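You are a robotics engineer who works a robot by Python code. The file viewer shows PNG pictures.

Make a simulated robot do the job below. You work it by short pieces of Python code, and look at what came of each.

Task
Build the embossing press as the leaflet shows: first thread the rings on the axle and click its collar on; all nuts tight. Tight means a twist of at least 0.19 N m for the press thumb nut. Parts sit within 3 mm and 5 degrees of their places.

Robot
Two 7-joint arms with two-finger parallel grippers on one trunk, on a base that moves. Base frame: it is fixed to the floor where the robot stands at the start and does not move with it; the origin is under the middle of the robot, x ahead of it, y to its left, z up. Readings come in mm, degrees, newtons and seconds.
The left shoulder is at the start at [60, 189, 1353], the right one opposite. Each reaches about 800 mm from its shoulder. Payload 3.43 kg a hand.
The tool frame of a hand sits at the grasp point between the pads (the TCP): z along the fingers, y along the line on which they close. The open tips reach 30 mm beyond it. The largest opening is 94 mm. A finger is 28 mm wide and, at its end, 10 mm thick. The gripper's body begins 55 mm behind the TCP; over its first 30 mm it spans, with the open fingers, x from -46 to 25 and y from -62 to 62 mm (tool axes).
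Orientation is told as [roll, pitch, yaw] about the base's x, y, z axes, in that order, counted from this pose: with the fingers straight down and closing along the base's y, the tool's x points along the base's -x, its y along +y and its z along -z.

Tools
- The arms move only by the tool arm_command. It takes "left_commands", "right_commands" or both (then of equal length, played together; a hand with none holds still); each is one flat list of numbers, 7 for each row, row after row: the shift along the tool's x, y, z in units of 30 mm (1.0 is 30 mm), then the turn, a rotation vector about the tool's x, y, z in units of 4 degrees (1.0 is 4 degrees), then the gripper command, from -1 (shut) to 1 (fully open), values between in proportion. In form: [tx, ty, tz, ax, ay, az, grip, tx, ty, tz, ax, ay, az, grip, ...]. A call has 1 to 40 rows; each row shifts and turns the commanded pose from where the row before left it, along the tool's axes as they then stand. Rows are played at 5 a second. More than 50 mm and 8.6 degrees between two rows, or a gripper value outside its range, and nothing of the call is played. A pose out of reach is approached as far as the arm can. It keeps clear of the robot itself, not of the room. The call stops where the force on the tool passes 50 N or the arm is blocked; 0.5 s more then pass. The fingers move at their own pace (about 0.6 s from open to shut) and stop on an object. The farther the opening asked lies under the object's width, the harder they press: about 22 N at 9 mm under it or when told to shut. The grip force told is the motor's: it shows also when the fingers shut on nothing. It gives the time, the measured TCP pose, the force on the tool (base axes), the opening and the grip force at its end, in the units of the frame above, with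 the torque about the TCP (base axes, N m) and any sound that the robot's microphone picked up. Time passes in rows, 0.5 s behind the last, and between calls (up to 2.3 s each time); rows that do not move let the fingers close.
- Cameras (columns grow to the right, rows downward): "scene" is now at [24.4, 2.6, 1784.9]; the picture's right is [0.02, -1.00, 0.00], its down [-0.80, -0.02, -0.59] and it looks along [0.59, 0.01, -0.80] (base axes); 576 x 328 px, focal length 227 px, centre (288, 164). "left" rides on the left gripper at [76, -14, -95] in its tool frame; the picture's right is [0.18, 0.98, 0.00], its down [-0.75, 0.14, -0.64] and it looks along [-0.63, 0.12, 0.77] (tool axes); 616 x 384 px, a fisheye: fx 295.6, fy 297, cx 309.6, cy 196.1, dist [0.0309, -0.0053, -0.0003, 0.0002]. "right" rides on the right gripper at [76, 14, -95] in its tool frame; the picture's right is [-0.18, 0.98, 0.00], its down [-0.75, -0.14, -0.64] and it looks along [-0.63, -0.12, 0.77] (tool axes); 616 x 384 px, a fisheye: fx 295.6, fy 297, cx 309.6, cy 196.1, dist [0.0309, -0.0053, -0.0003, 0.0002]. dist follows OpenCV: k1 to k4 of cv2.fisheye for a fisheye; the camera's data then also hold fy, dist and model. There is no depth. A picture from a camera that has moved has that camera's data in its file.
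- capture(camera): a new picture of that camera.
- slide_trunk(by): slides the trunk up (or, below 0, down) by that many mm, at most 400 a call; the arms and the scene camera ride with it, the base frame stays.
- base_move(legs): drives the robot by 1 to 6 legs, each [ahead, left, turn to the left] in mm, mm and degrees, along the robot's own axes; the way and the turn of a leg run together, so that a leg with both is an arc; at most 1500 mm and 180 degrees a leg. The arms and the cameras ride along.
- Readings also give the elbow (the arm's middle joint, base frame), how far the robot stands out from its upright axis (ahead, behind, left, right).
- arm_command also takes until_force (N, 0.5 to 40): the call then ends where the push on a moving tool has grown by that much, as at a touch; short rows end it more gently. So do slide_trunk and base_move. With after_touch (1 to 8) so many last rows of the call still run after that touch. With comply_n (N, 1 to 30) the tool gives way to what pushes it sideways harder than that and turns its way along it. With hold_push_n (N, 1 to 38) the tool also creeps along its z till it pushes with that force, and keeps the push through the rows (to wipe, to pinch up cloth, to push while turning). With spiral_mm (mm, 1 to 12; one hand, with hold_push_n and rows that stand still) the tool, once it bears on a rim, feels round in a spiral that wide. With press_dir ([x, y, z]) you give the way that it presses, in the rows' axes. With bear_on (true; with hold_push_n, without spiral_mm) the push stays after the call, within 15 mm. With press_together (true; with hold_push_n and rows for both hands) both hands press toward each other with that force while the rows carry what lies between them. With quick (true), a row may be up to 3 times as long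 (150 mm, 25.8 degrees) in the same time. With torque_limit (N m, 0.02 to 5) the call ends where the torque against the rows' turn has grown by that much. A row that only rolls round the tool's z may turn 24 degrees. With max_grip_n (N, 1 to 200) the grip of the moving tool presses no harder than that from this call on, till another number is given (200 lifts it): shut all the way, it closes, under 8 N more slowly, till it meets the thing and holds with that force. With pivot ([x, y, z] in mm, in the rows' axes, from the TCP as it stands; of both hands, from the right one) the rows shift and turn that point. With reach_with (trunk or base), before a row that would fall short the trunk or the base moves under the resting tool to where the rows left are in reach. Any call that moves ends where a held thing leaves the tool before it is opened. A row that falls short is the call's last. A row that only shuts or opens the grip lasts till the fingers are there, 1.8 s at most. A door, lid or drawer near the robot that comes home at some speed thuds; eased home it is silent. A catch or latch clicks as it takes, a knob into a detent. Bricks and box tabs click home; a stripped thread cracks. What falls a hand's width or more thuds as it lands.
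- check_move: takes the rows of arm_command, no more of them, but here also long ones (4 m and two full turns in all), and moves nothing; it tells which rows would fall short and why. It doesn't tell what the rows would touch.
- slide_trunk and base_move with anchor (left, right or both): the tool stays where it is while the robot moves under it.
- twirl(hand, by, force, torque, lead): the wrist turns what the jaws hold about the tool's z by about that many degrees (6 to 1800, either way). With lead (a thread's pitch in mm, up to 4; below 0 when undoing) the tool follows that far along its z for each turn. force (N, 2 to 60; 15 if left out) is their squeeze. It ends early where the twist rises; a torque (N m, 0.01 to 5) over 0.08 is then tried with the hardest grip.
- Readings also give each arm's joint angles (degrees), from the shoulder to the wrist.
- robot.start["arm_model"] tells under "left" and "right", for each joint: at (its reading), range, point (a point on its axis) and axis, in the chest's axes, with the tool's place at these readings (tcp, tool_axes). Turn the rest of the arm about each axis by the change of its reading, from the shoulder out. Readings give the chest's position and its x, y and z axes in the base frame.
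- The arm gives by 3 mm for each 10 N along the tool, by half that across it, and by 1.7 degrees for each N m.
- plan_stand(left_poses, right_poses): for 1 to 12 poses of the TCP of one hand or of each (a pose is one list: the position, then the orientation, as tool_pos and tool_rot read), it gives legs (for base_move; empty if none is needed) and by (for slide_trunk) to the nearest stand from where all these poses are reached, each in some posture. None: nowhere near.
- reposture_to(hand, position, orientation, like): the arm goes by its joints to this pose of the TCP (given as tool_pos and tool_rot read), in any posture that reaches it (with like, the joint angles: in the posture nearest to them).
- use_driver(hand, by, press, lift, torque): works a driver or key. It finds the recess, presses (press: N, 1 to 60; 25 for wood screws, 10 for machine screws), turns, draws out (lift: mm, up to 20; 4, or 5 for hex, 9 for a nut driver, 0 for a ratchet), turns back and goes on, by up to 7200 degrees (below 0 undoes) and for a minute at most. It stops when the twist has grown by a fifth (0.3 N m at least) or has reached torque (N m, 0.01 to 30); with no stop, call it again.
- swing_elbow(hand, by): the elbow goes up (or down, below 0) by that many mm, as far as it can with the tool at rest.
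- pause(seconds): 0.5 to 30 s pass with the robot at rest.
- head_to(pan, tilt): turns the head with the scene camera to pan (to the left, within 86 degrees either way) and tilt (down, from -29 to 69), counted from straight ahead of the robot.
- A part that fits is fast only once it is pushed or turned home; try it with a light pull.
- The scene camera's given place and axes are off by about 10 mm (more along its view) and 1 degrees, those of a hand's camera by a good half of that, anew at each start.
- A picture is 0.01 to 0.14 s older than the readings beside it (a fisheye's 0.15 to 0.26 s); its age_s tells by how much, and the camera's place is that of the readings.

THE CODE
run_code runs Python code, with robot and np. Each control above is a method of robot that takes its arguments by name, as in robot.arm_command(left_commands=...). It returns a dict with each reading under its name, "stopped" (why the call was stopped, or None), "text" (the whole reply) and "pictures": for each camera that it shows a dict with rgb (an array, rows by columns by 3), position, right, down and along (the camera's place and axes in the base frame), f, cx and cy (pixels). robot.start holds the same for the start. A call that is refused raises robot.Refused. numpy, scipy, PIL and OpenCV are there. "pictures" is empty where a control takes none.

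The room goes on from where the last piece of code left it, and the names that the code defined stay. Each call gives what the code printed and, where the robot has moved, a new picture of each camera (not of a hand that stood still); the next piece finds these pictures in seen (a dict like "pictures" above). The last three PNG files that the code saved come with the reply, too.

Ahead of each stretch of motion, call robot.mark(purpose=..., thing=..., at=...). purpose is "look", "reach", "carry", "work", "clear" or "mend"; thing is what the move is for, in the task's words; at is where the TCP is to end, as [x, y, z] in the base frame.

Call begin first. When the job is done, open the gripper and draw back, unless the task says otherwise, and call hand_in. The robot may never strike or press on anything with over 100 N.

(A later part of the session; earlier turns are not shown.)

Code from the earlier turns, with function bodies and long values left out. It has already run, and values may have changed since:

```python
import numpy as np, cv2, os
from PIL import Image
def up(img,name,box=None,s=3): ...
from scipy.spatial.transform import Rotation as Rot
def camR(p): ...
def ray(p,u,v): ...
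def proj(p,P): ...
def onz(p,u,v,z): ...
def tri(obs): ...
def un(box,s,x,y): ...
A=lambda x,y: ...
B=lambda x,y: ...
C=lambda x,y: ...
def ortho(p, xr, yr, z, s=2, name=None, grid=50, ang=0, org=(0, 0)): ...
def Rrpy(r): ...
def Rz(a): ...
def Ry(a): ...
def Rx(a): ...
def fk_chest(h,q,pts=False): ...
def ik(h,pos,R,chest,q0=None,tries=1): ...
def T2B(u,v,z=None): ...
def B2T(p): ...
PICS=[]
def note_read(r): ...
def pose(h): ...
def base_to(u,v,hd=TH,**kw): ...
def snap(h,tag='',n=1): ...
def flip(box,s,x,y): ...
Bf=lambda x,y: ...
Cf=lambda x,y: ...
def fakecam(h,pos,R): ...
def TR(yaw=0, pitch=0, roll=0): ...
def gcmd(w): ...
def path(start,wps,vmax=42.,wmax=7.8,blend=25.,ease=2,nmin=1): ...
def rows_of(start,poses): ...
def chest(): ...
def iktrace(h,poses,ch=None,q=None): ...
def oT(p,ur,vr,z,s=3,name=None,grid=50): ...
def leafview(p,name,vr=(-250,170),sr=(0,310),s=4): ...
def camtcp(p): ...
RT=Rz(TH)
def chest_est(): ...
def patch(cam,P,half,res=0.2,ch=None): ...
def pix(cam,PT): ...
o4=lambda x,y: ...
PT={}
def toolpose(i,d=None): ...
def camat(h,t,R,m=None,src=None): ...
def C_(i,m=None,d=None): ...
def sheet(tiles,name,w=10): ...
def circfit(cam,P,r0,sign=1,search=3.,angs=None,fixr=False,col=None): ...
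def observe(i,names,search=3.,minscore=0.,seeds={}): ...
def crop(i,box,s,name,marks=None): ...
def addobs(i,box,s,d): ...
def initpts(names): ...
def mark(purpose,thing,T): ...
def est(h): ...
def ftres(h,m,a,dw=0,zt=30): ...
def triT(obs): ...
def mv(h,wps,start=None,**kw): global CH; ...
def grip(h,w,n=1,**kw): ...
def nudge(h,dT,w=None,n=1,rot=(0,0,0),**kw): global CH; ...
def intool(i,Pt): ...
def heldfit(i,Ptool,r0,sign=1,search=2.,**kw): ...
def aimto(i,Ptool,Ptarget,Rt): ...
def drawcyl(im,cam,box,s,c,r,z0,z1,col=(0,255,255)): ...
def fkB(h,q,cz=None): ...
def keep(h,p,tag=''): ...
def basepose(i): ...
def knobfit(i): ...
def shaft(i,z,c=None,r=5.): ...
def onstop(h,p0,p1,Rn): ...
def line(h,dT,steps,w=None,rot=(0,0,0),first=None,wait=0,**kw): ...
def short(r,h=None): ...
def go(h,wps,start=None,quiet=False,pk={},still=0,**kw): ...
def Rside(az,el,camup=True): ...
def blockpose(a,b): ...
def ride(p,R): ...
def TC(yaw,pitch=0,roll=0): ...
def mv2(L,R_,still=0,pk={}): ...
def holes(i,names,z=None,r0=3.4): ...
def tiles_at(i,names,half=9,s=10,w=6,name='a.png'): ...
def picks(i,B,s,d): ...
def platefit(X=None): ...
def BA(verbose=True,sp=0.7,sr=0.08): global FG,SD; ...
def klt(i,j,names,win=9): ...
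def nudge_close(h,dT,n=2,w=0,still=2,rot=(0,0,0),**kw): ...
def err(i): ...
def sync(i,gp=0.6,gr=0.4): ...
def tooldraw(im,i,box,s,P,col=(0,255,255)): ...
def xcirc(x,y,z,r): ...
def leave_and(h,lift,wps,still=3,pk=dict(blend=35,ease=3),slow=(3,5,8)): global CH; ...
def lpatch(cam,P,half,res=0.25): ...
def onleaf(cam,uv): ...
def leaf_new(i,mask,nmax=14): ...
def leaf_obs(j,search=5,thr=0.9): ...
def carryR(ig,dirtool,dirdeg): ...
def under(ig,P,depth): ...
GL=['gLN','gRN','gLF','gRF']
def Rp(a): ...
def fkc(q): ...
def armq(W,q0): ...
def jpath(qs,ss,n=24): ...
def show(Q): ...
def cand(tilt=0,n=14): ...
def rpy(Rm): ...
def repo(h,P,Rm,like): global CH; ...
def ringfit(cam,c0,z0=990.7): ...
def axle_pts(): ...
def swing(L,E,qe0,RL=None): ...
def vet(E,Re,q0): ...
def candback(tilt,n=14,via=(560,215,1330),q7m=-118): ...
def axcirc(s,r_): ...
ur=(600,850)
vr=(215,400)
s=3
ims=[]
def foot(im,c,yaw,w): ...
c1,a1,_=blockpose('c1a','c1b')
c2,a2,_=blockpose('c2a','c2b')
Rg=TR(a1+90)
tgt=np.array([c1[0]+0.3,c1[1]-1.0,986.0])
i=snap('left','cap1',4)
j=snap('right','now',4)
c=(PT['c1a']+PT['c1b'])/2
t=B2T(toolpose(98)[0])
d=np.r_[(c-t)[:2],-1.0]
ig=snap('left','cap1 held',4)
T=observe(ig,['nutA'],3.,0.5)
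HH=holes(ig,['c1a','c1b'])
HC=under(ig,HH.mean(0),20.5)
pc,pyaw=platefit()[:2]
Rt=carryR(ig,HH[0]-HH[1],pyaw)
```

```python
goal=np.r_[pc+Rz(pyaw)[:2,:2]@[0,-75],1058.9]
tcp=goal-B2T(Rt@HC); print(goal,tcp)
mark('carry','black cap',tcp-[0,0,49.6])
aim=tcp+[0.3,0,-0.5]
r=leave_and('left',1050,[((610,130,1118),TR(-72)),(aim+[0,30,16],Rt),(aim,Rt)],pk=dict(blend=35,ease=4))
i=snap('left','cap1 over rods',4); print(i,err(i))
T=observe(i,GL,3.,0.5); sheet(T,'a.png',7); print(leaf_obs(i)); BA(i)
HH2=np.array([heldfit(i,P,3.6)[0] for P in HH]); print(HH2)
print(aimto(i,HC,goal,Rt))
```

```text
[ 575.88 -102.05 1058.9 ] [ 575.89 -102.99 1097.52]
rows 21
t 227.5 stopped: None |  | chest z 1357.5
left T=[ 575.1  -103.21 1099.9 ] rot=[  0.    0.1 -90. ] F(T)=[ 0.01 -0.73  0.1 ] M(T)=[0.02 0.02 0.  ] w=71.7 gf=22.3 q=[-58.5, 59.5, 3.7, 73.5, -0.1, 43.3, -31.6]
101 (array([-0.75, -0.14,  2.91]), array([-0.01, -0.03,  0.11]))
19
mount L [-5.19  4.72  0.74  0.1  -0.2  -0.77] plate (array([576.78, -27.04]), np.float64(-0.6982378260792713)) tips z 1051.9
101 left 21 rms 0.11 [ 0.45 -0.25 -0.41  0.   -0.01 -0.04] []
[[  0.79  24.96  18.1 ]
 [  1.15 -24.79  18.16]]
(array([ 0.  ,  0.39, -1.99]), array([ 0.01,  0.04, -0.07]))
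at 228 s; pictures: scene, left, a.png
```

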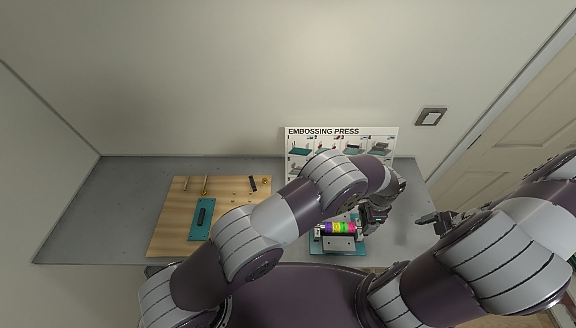

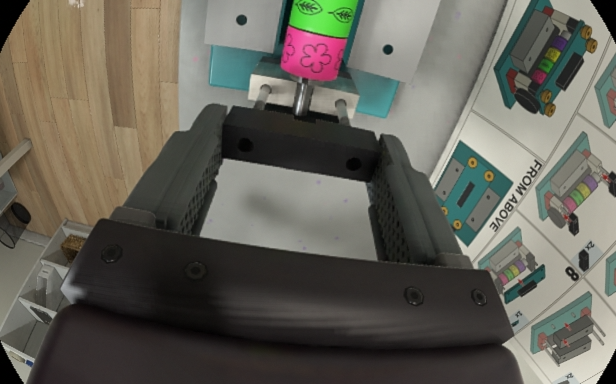

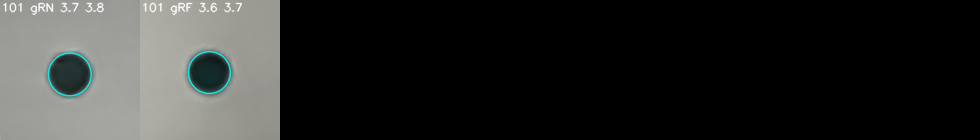

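```python
r=line('left',(0,0,-52.5),[2,3,3,4,4,4,4,5,5,5,5,4,3,1.5],first=(0.2,0.2,0),until_force=6)
i=snap('left','cap1 down',4); print(i,err(i))
T=observe(i,GL,3.,0.5); print(leaf_obs(i)); BA(i)
print(aimto(i,HC,np.r_[goal[:2],1009.3],Rt))
j=snap('right','now',4); up(PICS[j]['rgb'][::-1,::-1].copy(),'c.png',(210,60,400,220),5)
```

```text
t 229.8 stopped: stopped in row 9 (left hand): the force on the tool changed by as much as was asked; the commanded pose now lies on the row's line, as far along as the tool got |  | chest z 1357.4
left T=[ 576.18 -103.   1074.4 ] rot=[ -0.1   0.3 -90.3] F(T)=[ 0.07  1.17 -0.6 ] M(T)=[ 0.01  0.06 -0.04] w=71.7 gf=21.7 q=[-58.5, 62.6, 4.5, 71.6, -0.1, 41.5, -31.6]
  aim [ 576.39 -102.79 1044.52] cmd [ 576.39 -102.79 1073.22] fk [ 575.01 -102.88 1074.85] rot err [0.14 0.04 0.05]
102 (array([-1.08, -0.49,  1.19]), array([ 0.14,  0.03, -0.  ]))
15
mount L [-5.2   4.73  0.76  0.1  -0.2  -0.77] plate (array([576.78, -27.02]), np.float64(-0.6983330462475158)) tips z 1051.9
102 left 17 rms 0.12 [ 0.22 -0.62 -0.26 -0.02 -0.01 -0.  ] []
(array([  0.36,   0.92, -26.22]), array([-0.12, -0.03,  0.01]))
at 230 s; pictures: scene, left, c.png
```

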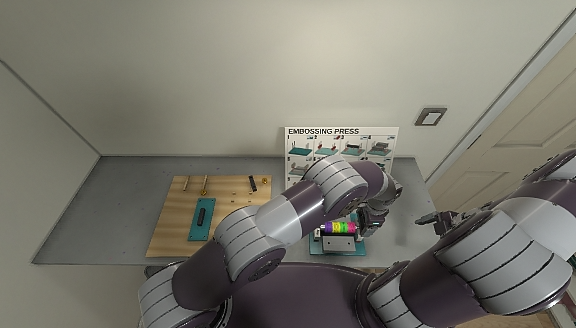

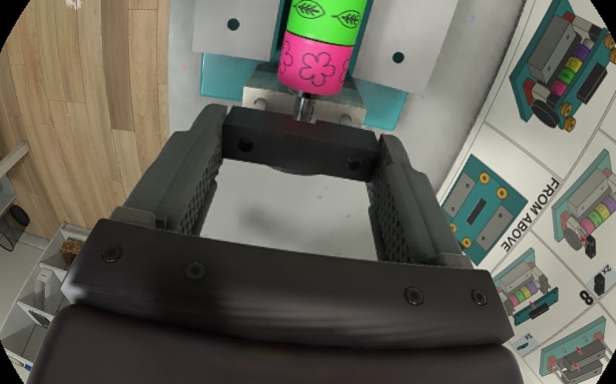

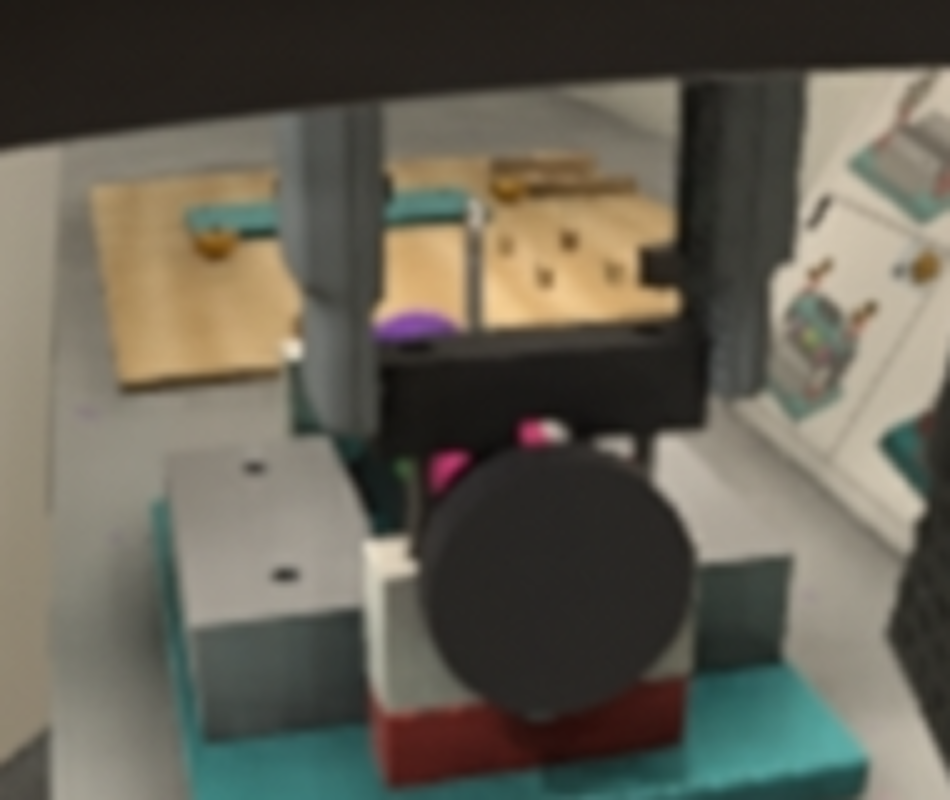

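```python
print(np.array([heldfit(i,P,3.6)[0] for P in HH]))
r=line('left',(0,0,-28.0),[1.5,3,4,5,5,4,3,1.5,1],first=(0.35,0.9,0),wait=1,until_force=6)
i=snap('left','cap1 down',4); print(i,err(i))
T=observe(i,GL,3.,0.5); print(leaf_obs(i)); BA(i)
print(aimto(i,HC,np.r_[goal[:2],1009.3],Rt))
j=snap('right','now',4); up(PICS[j]['rgb'][::-1,::-1].copy(),'c.png',(210,60,400,220),5)
```

```text
[[  0.66  24.13  18.1 ]
 [  1.19 -24.83  18.16]]
t 232.1 stopped: None |  | chest z 1357.6
left T=[ 575.8  -103.11 1048.9 ] rot=[ -0.1   0.2 -90.2] F(T)=[ 0.27 -0.55  3.8 ] M(T)=[ 0.01  0.11 -0.03] w=71.7 gf=22.0 q=[-58.4, 65.8, 5.2, 69.5, 0.1, 39.5, -31.9]
  aim [ 576.74 -101.89 1045.22] cmd [ 576.74 -101.89 1045.22] fk [ 575.6  -103.01 1049.8 ] rot err [-0.1   0.05  0.  ]
104 (array([-1.03, -1.24,  3.73]), array([-0.02,  0.08,  0.01]))
8
mount L [-5.19  4.72  0.75  0.1  -0.2  -0.77] plate (array([576.77, -27.02]), np.float64(-0.6983948654149809)) tips z 1051.9
104 left 10 rms 0.09 [ 0.18  0.25 -0.48 -0.02 -0.02 -0.05] []
(array([ 0.  , -0.11, -0.53]), array([ 0.03, -0.06,  0.04]))
at 232 s; pictures: scene, left, c.png
```

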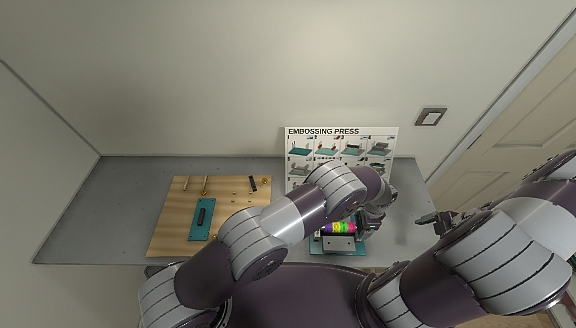

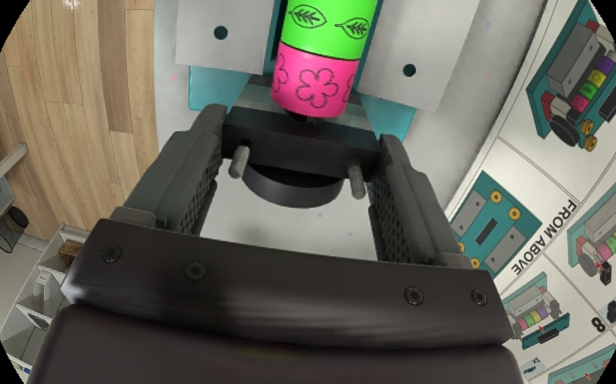

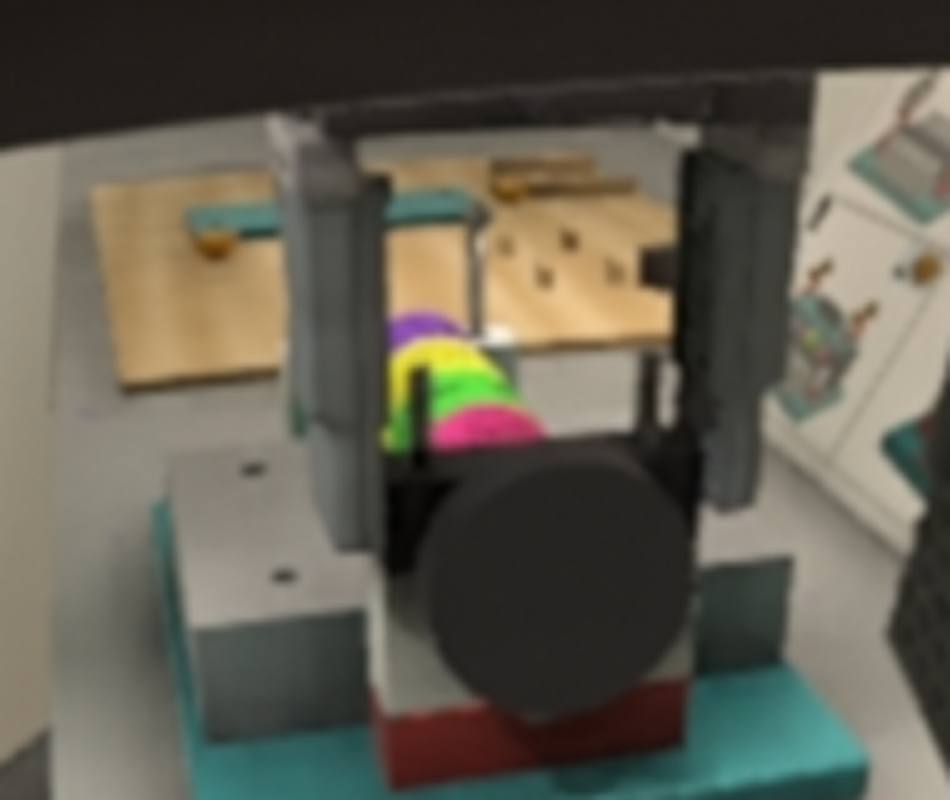

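```python
mark('clear','black cap',(576,-103,1100))
grip('left',86,1)
c2,a2,_=blockpose('c2a','c2b'); Rg=TR(a2-90); xg=B2T(Rg[:,0])
tgt=np.r_[c2[:2]-4.5*xg[:2],986.0]+[0.5,-0.5,0]
mark('reach','black cap',tgt)
r=leave_and('left',1100,[((640,40,1102),TR(-84),86),(tgt+[-6,-8,55],Rg,86),(tgt+[0,0,28],Rg,86),(tgt,Rg,86)],pk=dict(blend=35,ease=4))
i=snap('left','cap2',4); print(i,err(i))
T=observe(i,['c2a','c2b','nutD'],3.,0.5); sheet(T,'a.png',7)
BA(i)
print(blockpose('c2a','c2b')); print(intool(i,(PT['c2a']+PT['c2b'])/2))
j=snap('right','now',4); up(PICS[j]['rgb'][::-1,::-1].copy(),'c.png',(210,60,400,220),5)
```

```text
t 233.0 stopped: None |  | chest z 1357.5
left T=[ 575.84 -103.62 1048.9 ] rot=[ -0.3   0.3 -90.1] F(T)=[ 0.66 -0.12  0.2 ] M(T)=[-0.01 -0.01 -0.04] w=86.5 gf=0.0 q=[-58.4, 65.9, 5.2, 69.4, 0.0, 39.8, -31.7]
rows 23
t 237.7 stopped: None |  | chest z 1357.6
left T=[792.59 301.21 987.3 ] rot=[ -0.1   0.1 -69.8] F(T)=[-0.05  0.51 -0.1 ] M(T)=[ 0.01 -0.03 -0.01] w=86.5 gf=0.0 q=[-3.1, 69.2, 11.0, 68.4, 0.0, 31.3, -66.8]
106 (array([-2.26,  0.67,  1.97]), array([ 0.08,  0.06, -0.15]))
mount L [-5.18  4.72  0.75  0.1  -0.2  -0.77] plate (array([576.77, -27.02]), np.float64(-0.6988841094989549)) tips z 1051.9
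106 left 3 rms 0.09 [-0.44  0.18 -0.3   0.01  0.01  0.  ] []
(array([792.39, 305.4 , 968.87]), np.float64(20.328814599023143), np.float64(49.91054926533034))
[ 3.36  1.96 18.79]
at 238 s; pictures: scene, left, a.png, c.png
```

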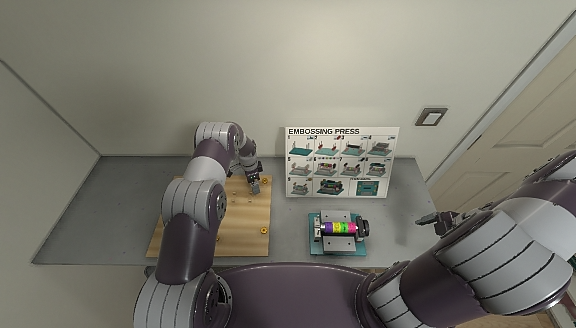

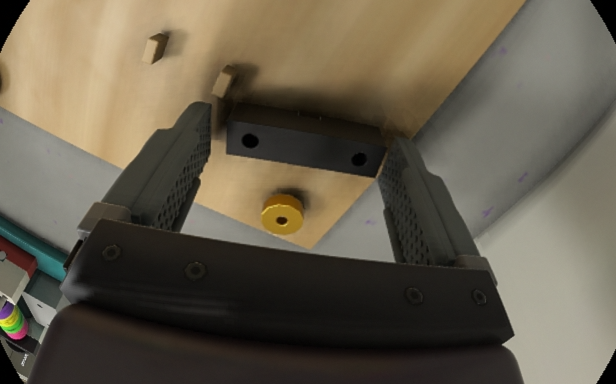

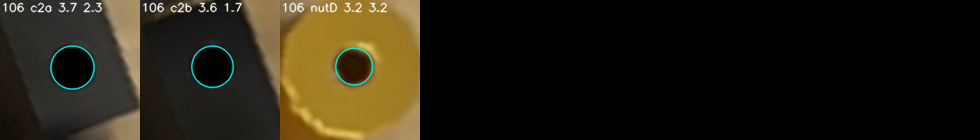

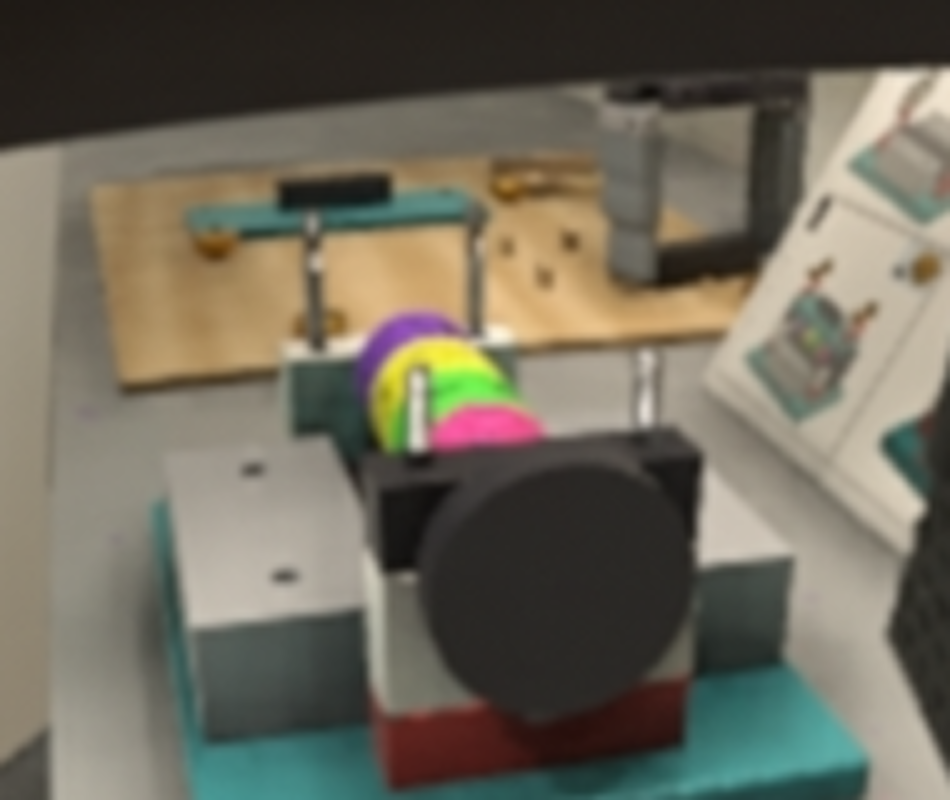

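```python
yg=B2T(toolpose(106)[1][:,1]); d=np.r_[1.9*yg[:2],-1.5]
nudge_close('left',d,2,rot=(0,0,0.1))
ig=snap('left','cap2 held',4); print(ig,err(ig))
T=observe(ig,['nutD'],3.,0.5); BA(ig)
HH=holes(ig,['c2b','c2a']); HC=under(ig,HH.mean(0),20.6); print(HC)
pc,pyaw=platefit()[:2]
Rt=carryR(ig,HH[0]-HH[1],pyaw); print(np.degrees(Rot.from_matrix(Rt@TR(pyaw-90).T).as_rotvec()))
```

```text
t 239.3 stopped: None |  | chest z 1357.6
left T=[796.48 302.16 986.2 ] rot=[ -0.3   0.3 -69.4] F(T)=[-0.48  0.9   0.5 ] M(T)=[ 0.03 -0.   -0.01] w=71.9 gf=21.7 q=[-3.2, 70.2, 10.5, 67.2, -0.3, 32.3, -66.1]
108 (array([-1.  ,  0.13,  1.73]), array([0.2 , 0.31, 0.13]))
mount L [-5.18  4.72  0.74  0.1  -0.2  -0.77] plate (array([576.77, -27.02]), np.float64(-0.6992667999233011)) tips z 1051.9
108 left 1 rms 0.05 [-0.08  0.15 -0.17  0.    0.   -0.  ] []
c2b [ 4.23 25.02 17.09] 3.53 1.53
c2a [  4.16 -24.99  17.3 ] 3.67 1.88
spacing 50.012144646199424
[ 4.09  0.1  37.8 ]
[ 0.35  0.12 -0.08]
at 239 s; pictures: scene, left
```

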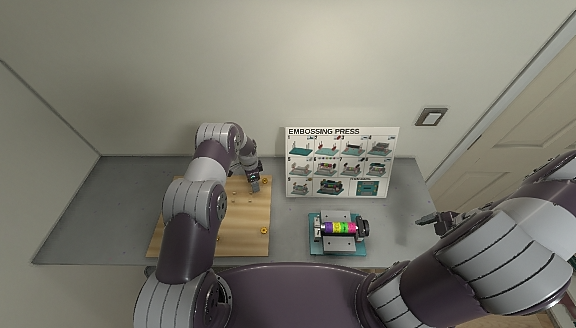

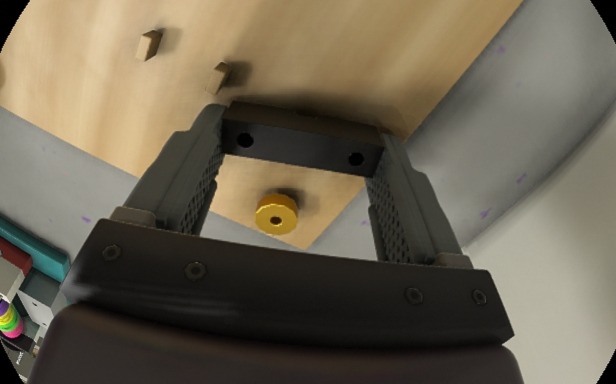

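```python
goal=np.r_[pc+Rz(pyaw)[:2,:2]@[0,75],1058.9]
tcp=goal-B2T(Rt@HC); print(goal,tcp)
mark('carry','black cap',tcp-[0,0,49.6])
aim=tcp+[0.6,0.1,-0.5]
r=leave_and('left',1040,[((640,125,1108),TR(-85)),(aim+[4,6,10],Rt),(aim,Rt)],pk=dict(blend=35,ease=4))
i=snap('left','cap2 over rods',4); print(i,err(i))
T=observe(i,GL,3.,0.5); sheet(T,'a.png',7); print(leaf_obs(i)); BA(i)
HH2=np.array([heldfit(i,P,3.6)[0] for P in HH]); print(HH2)
print(aimto(i,HC,goal,Rt))
```

```text
[ 577.69   47.97 1058.9 ] [ 577.68   43.69 1096.68]
rows 20
t 243.4 stopped: None |  | chest z 1357.4
left T=[ 577.85   42.05 1097.  ] rot=[ -0.5   0.1 -90.7] F(T)=[ 0.15 -0.16 -0.4 ] M(T)=[-0.03 -0.02  0.02] w=71.9 gf=22.6 q=[-46.9, 38.2, 19.8, 98.5, 0.5, 23.8, -44.3]
109 (array([-0.93, -1.98,  1.02]), array([-0.16,  0.2 ,  0.06]))
15
mount L [-5.18  4.72  0.74  0.1  -0.2  -0.77] plate (array([576.77, -27.01]), np.float64(-0.6993386418087179)) tips z 1051.9
109 left 17 rms 0.07 [ 0.46 -0.38 -0.13 -0.01 -0.01  0.  ] []
[[  4.28  24.88  17.09]
 [  4.17 -24.83  17.3 ]]
(array([-0.12,  2.26, -0.39]), array([ 0.17, -0.19, -0.06]))
at 243 s; pictures: scene, left, a.png
```

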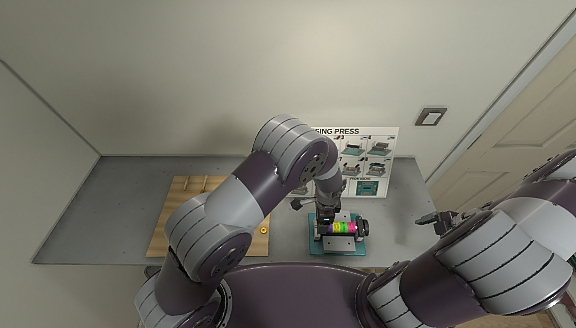

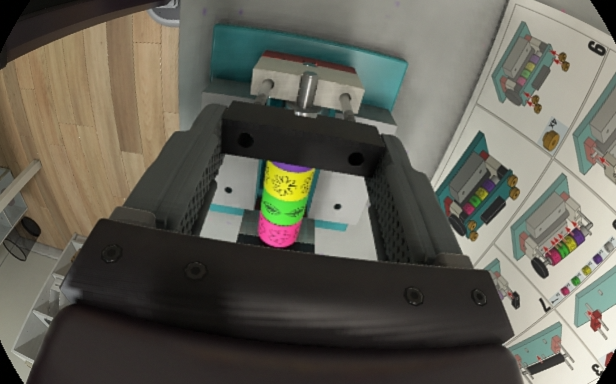

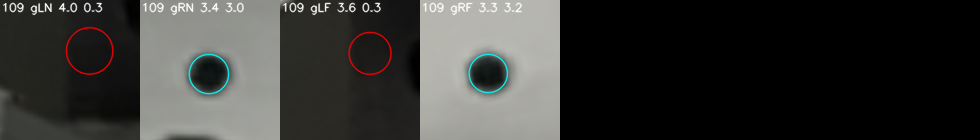

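```python
r=nudge('left',(0,1.4,-5),n=3,rot=(0.1,-0.1,0),still=2)
i=snap('left','cap2 at tips',4); print(i,err(i))
T=observe(i,['gRN','gRF'],3.,0.5); print(leaf_obs(i)); BA(i)
print(aimto(i,HC,np.r_[goal[:2],1009.3],Rt))
```

```text
t 244.5 stopped: None |  | chest z 1357.4
left T=[ 577.9    44.36 1090.7 ] rot=[ -0.5   0.2 -90.7] F(T)=[ 0.32 -0.01 -0.7 ] M(T)=[-0.01 -0.    0.01] w=71.9 gf=22.0 q=[-46.6, 38.7, 20.3, 98.5, 0.5, 22.8, -44.6]
  aim [ 578.28   45.19 1091.18] fk [ 576.92   45.02 1091.86] rot err [-0.2   0.25  0.09]
110 (array([-0.44, -0.75, -0.13]), array([-0.19,  0.27,  0.08]))
15
mount L [-5.18  4.72  0.76  0.09 -0.2  -0.77] plate (array([576.78, -27.01]), np.float64(-0.6985692883849292)) tips z 1051.9
110 left 17 rms 0.08 [-0.49 -0.07  0.47 -0.03 -0.   -0.  ] []
(array([  0.33,  -0.68, -44.44]), array([ 0.12, -0.17, -0.07]))
at 245 s; pictures: scene, left
```

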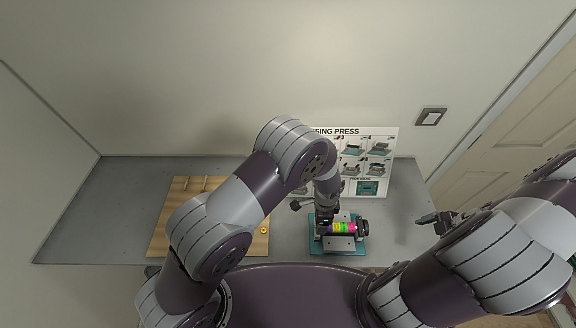

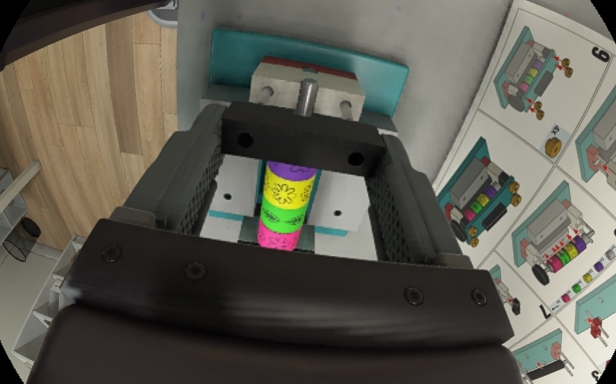

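```python
r=line('left',(0,0,-47.0),[1,3,3,4,4,4,5,5,5,5,4,2.5,1.5],first=(0.2,-0.9,0),until_force=6)
i=snap('left','cap2 down',4); print(i,err(i))
T=observe(i,['gRN','gRF'],3.,0.5); print(leaf_obs(i)); BA(i)
print(aimto(i,HC,np.r_[goal[:2],1009.3],Rt))
j=snap('right','now',4); up(PICS[j]['rgb'][::-1,::-1].copy(),'c.png',(210,60,400,220),5)
```

```text
t 246.6 stopped: stopped in row 8 (left hand): the force on the tool changed by as much as was asked; the commanded pose now lies on the row's line, as far along as the tool got |  | chest z 1357.3
left T=[ 580.16   43.05 1072.5 ] rot=[ -0.5   0.2 -90.7] F(T)=[-0.3 -0.4  0.4] M(T)=[0.   0.   0.03] w=71.9 gf=22.7 q=[-46.6, 41.2, 21.1, 96.9, 0.6, 21.0, -44.7]
  aim [ 578.48   44.29 1044.18] cmd [ 578.48   44.29 1072.36] fk [ 577.77   44.04 1074.44] rot err [-0.29  0.19  0.09]
111 (array([ 0.03, -0.62,  0.79]), array([-0.23,  0.28,  0.11]))
14
mount L [-5.18  4.72  0.76  0.09 -0.2  -0.77] plate (array([576.79, -27.02]), np.float64(-0.698245868725591)) tips z 1051.9
111 left 16 rms 0.06 [-0.24  0.37 -0.1   0.01 -0.03 -0.03] []
(array([ -0.58,  -0.35, -25.98]), array([ 0.12, -0.15, -0.08]))
at 247 s; pictures: scene, left, c.png
```

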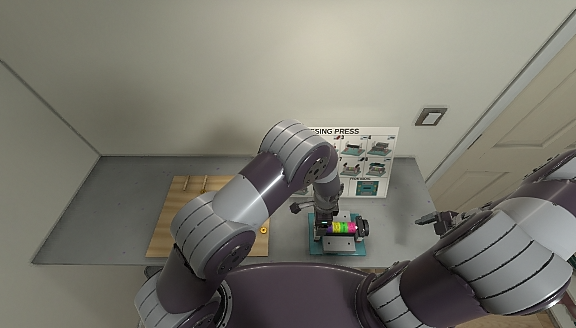

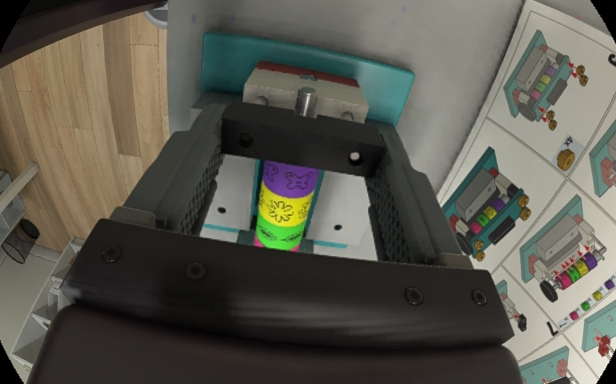

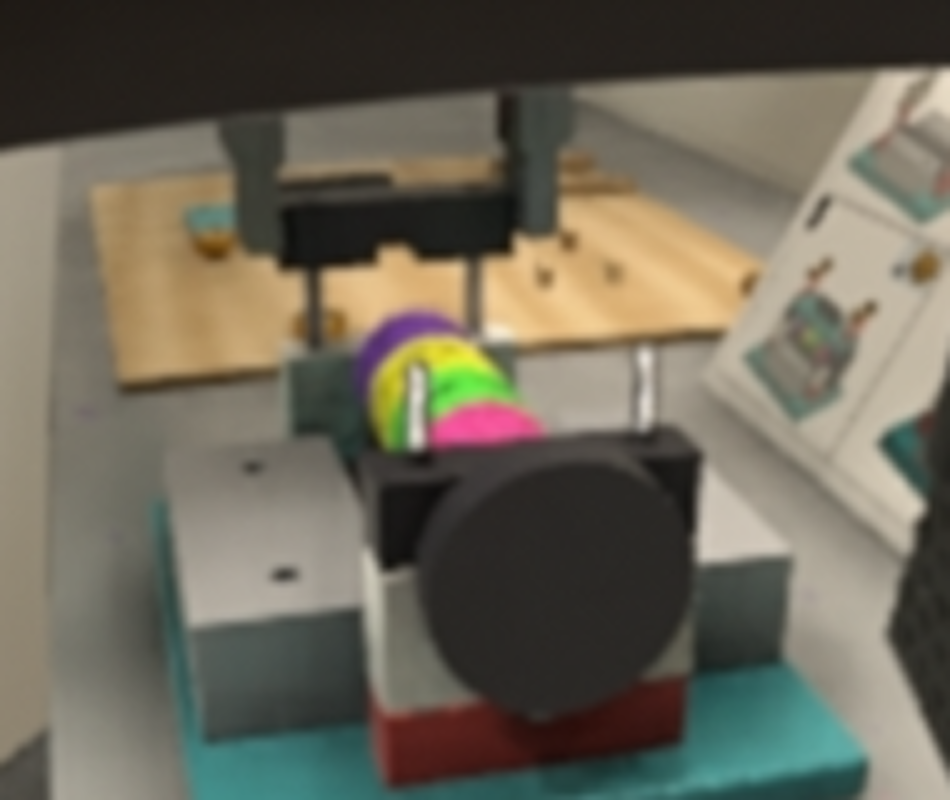

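```python
r=line('left',(0,0,-28.0),[1.5,3,4,5,5,4,3,1.5,1],first=(-0.55,-0.4,0),wait=1,until_force=6)
i=snap('left','cap2 down',4); print(i,err(i))
T=observe(i,['gRN','gRF'],3.,0.5); print(leaf_obs(i)); BA(i)
print(aimto(i,HC,np.r_[goal[:2],1009.3],Rt))
j=snap('right','now',4); up(PICS[j]['rgb'][::-1,::-1].copy(),'c.png',(210,60,400,220),5)
```

```text
t 249.4 stopped: stopped in row 10 (left hand): the force on the tool changed by as much as was asked; the commanded pose now lies on the row's line, as far along as the tool got |  | chest z 1356.2
left T=[ 577.58   43.33 1047.8 ] rot=[ -0.1   0.2 -90.7] F(T)=[3.28 0.55 0.1 ] M(T)=[-0.01 -0.1  -0.04] w=71.9 gf=22.1 q=[-47.0, 44.8, 22.3, 94.8, -0.2, 18.2, -43.7]
  aim [ 577.93   43.89 1044.36] cmd [ 577.93   43.89 1046.08] fk [ 575.99   43.47 1047.49] rot err [-0.17 -0.08 -0.06]
113 (array([-1.14, -0.3 ,  1.59]), array([-0.17,  0.  ,  0.03]))
14
mount L [-5.18  4.72  0.75  0.1  -0.2  -0.77] plate (array([576.78, -27.01]), np.float64(-0.6986478231685438)) tips z 1051.9
113 left 16 rms 0.05 [ 0.6  -0.16 -0.39  0.01  0.01  0.02] []
(array([ 0.29,  0.25, -0.2 ]), array([ 0.06,  0.08, -0.05]))
at 249 s; pictures: scene, left, c.png
```

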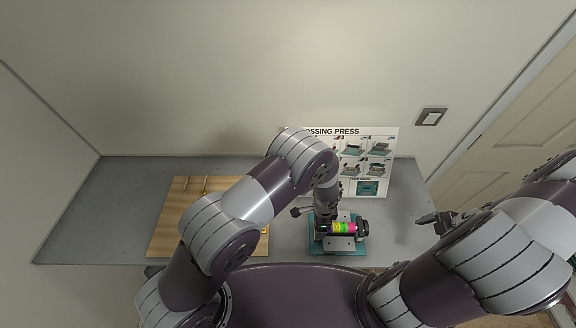

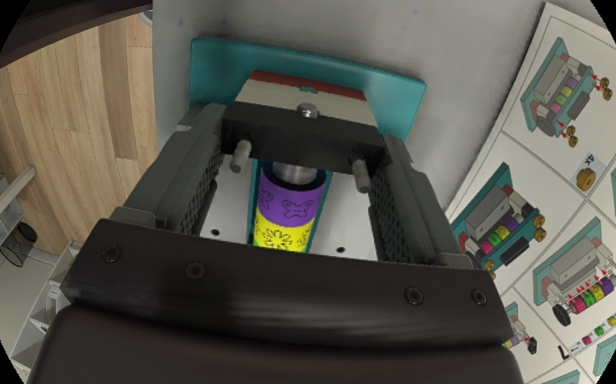

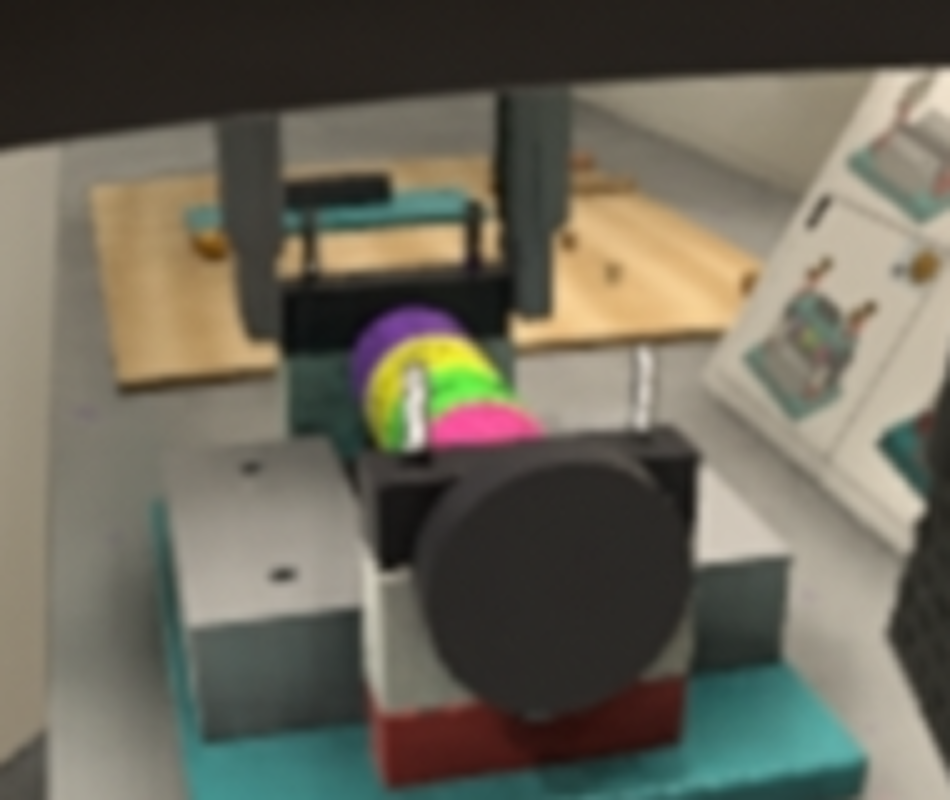

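```python
Pq=np.array([634,488,960.]); c=[]
for k in range(len(PICS)):
    if PICS[k]['cam']!='left': continue
    cam=C_(k); u=pix(cam,Pq); o=B2T(cam['position'])
    if 20<u[0]<596 and 10<u[1]<260 and np.dot(B2T(cam['along']),Pq-o)>0: c.append((round(float(np.linalg.norm(o-Pq))),k,u.round().tolist(),o.round().tolist()))
for a in sorted(c)[:16]: print(a)
im=np.hstack([cv2.resize(np.ascontiguousarray(np.rot90(PICS[104]['rgb'][0:300,416:616],1)),None,fx=3,fy=3,interpolation=cv2.INTER_CUBIC),cv2.resize(np.ascontiguousarray(np.rot90(PICS[113]['rgb'][0:300,416:616],1)),None,fx=3,fy=3,interpolation=cv2.INTER_CUBIC)])
Image.fromarray(im).save('a.png')
```

```text
(168, 31, [67.0, 86.0], [745.0, 539.0, 1076.0])
(169, 30, [68.0, 84.0], [746.0, 538.0, 1077.0])
(175, 46, [76.0, 121.0], [524.0, 418.0, 1077.0])
(179, 48, [81.0, 122.0], [524.0, 415.0, 1081.0])
(216, 81, [240.0, 246.0], [597.0, 652.0, 1095.0])
(218, 82, [240.0, 247.0], [595.0, 654.0, 1096.0])
(223, 69, [113.0, 193.0], [687.0, 657.0, 1096.0])
(224, 67, [113.0, 201.0], [686.0, 661.0, 1093.0])
(260, 12, [54.0, 214.0], [802.0, 646.0, 1081.0])
(262, 13, [52.0, 212.0], [805.0, 645.0, 1082.0])
(274, 11, [69.0, 49.0], [763.0, 624.0, 1159.0])
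(294, 26, [81.0, 257.0], [797.0, 699.0, 1083.0])
(295, 27, [79.0, 257.0], [799.0, 699.0, 1083.0])
(315, 16, [379.0, 215.0], [522.0, 682.0, 1182.0])
(317, 25, [378.0, 215.0], [521.0, 684.0, 1183.0])
(318, 21, [377.0, 214.0], [522.0, 684.0, 1184.0])
at 249 s; pictures: a.png
```

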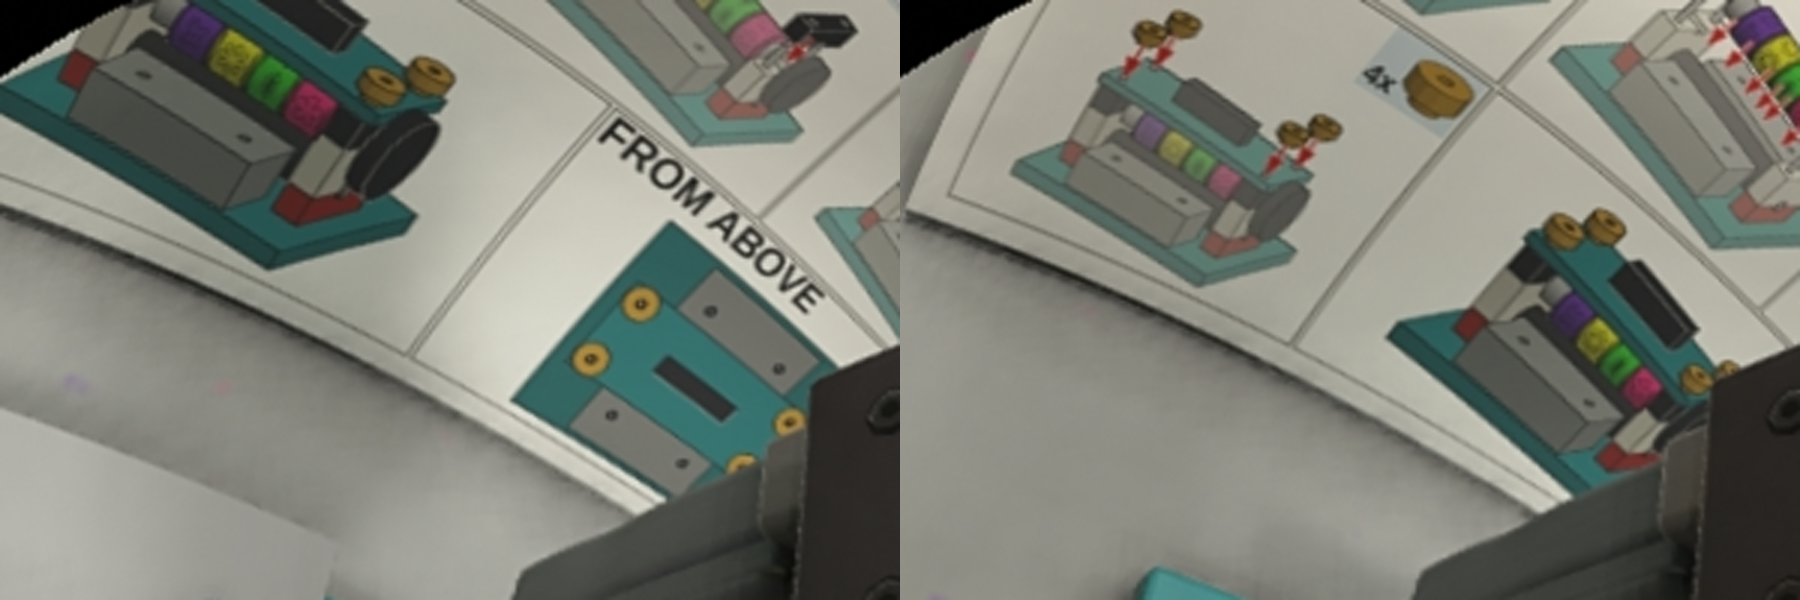

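```python
TC=np.mean([PT[n] for n in ('t1','t2','t3','t4')],0); dv=(PT['t1']+PT['t2']-PT['t3']-PT['t4']); ta=np.degrees(np.arctan2(dv[1],dv[0])); print(TC,ta,np.linalg.norm(dv)/2)
def boxdraw(im,cam,box,s,c,ang,L,Wd,z0,z1,col=(0,255,255)):
    C=np.array([[-1,-1],[1,-1],[1,1],[-1,1],[-1,-1]])*[L/2,Wd/2]@Rz(ang)[:2,:2].T+c[:2]; t=np.linspace(0,1,12)[:,None]
    segs=[]
    for a,b in zip(C[:-1],C[1:]):
        for z in (z0,z1): segs.append(np.c_[a+t*(b-a),np.full(12,z)])
        segs.append(np.c_[np.tile(a,(12,1)),z0+t*(z1-z0)])
    for S in segs:
        u=proj(cam,S@RT.T); cv2.polylines(im,[(((u-box[:2]+.5)*s-.5)*16).astype(np.int32)],False,col,1,cv2.LINE_AA,4)
ims=[]
for k in (16,46,69):
    u=pix(C_(k),TC); x0=int(np.clip(u[0]-90,0,616-180)); y0=int(np.clip(u[1]-90,0,384-180)); box=np.array([x0,y0,x0+180,y0+180]); im=crop(k,box,3,None)
    boxdraw(im,C_(k),box,3,TC,ta,70,16,955.7,975.7); boxdraw(im,C_(k),box,3,TC,ta,170,70,948.2,955.7,(255,255,0)); ims.append(im)
Image.fromarray(np.hstack(ims)).save('a.png')
```

```text
[634.18 488.49 955.72] 0.6516434377341846 149.7481523051002
at 249 s; pictures: a.png
```

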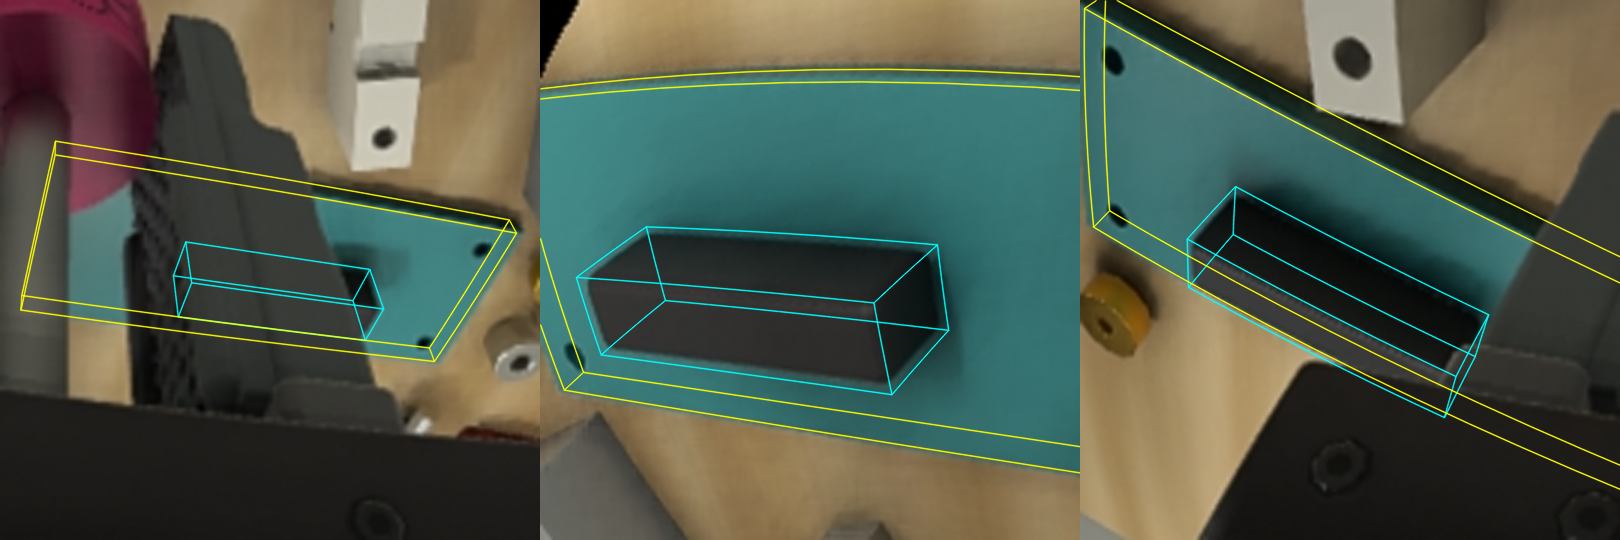

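```python
cam0=camat('left',np.zeros(3),np.eye(3),None,PICS[113])
for x in (75,70,65,60,-75,-85):
    print(x,proj(cam0,np.array([[x,-25,33.],[x,25,33.]])).round().tolist())
```

```text
75 [[273.0, -31.0], [396.0, -3.0]]
70 [[270.0, -19.0], [393.0, 8.0]]
65 [[268.0, -7.0], [389.0, 19.0]]
60 [[266.0, 5.0], [386.0, 30.0]]
-75 [[242.0, 235.0], [317.0, 245.0]]
-85 [[241.0, 244.0], [314.0, 255.0]]
at 249 s; pictures: none, as the robot has not moved
```

```python
mark('clear','black cap',(577,44,1100))
grip('left',86,1)
Rg=TR(ta); tgt=np.array([TC[0]-10,TC[1]-0.1-1.0,989.5])
mark('reach','top plate',tgt)
r=leave_and('left',1100,[((595,220,1100),TR(-50),60),(tgt+[-2,-10,50],Rg,36),(tgt+[0,0,25],Rg,36),(tgt,Rg,36)],pk=dict(blend=35,ease=4))
i=snap('left','top plate',4); print(i,err(i))
T=observe(i,['t3','t4','t1','t2','nutB'],3.,0.5); sheet(T,'a.png',7)
print(intool(i,TC))
j=snap('right','now',4); up(PICS[j]['rgb'][::-1,::-1].copy(),'c.png',(210,60,400,220),5)
```

```text
t 250.0 stopped: None |  | chest z 1357.9
left T=[ 576.22   44.38 1047.4 ] rot=[ -0.2   0.3 -90.7] F(T)=[0.08 0.44 0.3 ] M(T)=[ 0.    0.02 -0.02] w=86.6 gf=0.1 q=[-47.0, 44.8, 22.3, 94.8, -0.1, 18.3, -43.7]
rows 24
t 254.9 stopped: None |  | chest z 1358.1
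left T=[622.35 488.26 992.2 ] rot=[-0.1  0.2  0.6] F(T)=[ 0.37  0.53 -0.9 ] M(T)=[0.02 0.02 0.  ] w=36.6 gf=0.1 q=[27.2, 48.4, 29.9, 94.4, 1.3, 7.5, -27.9]
115 (array([-2.16, -0.61,  2.81]), array([-0.16,  0.2 , -0.  ]))
[-12.31   1.67  36.54]
at 255 s; pictures: scene, left, a.png, c.png
```

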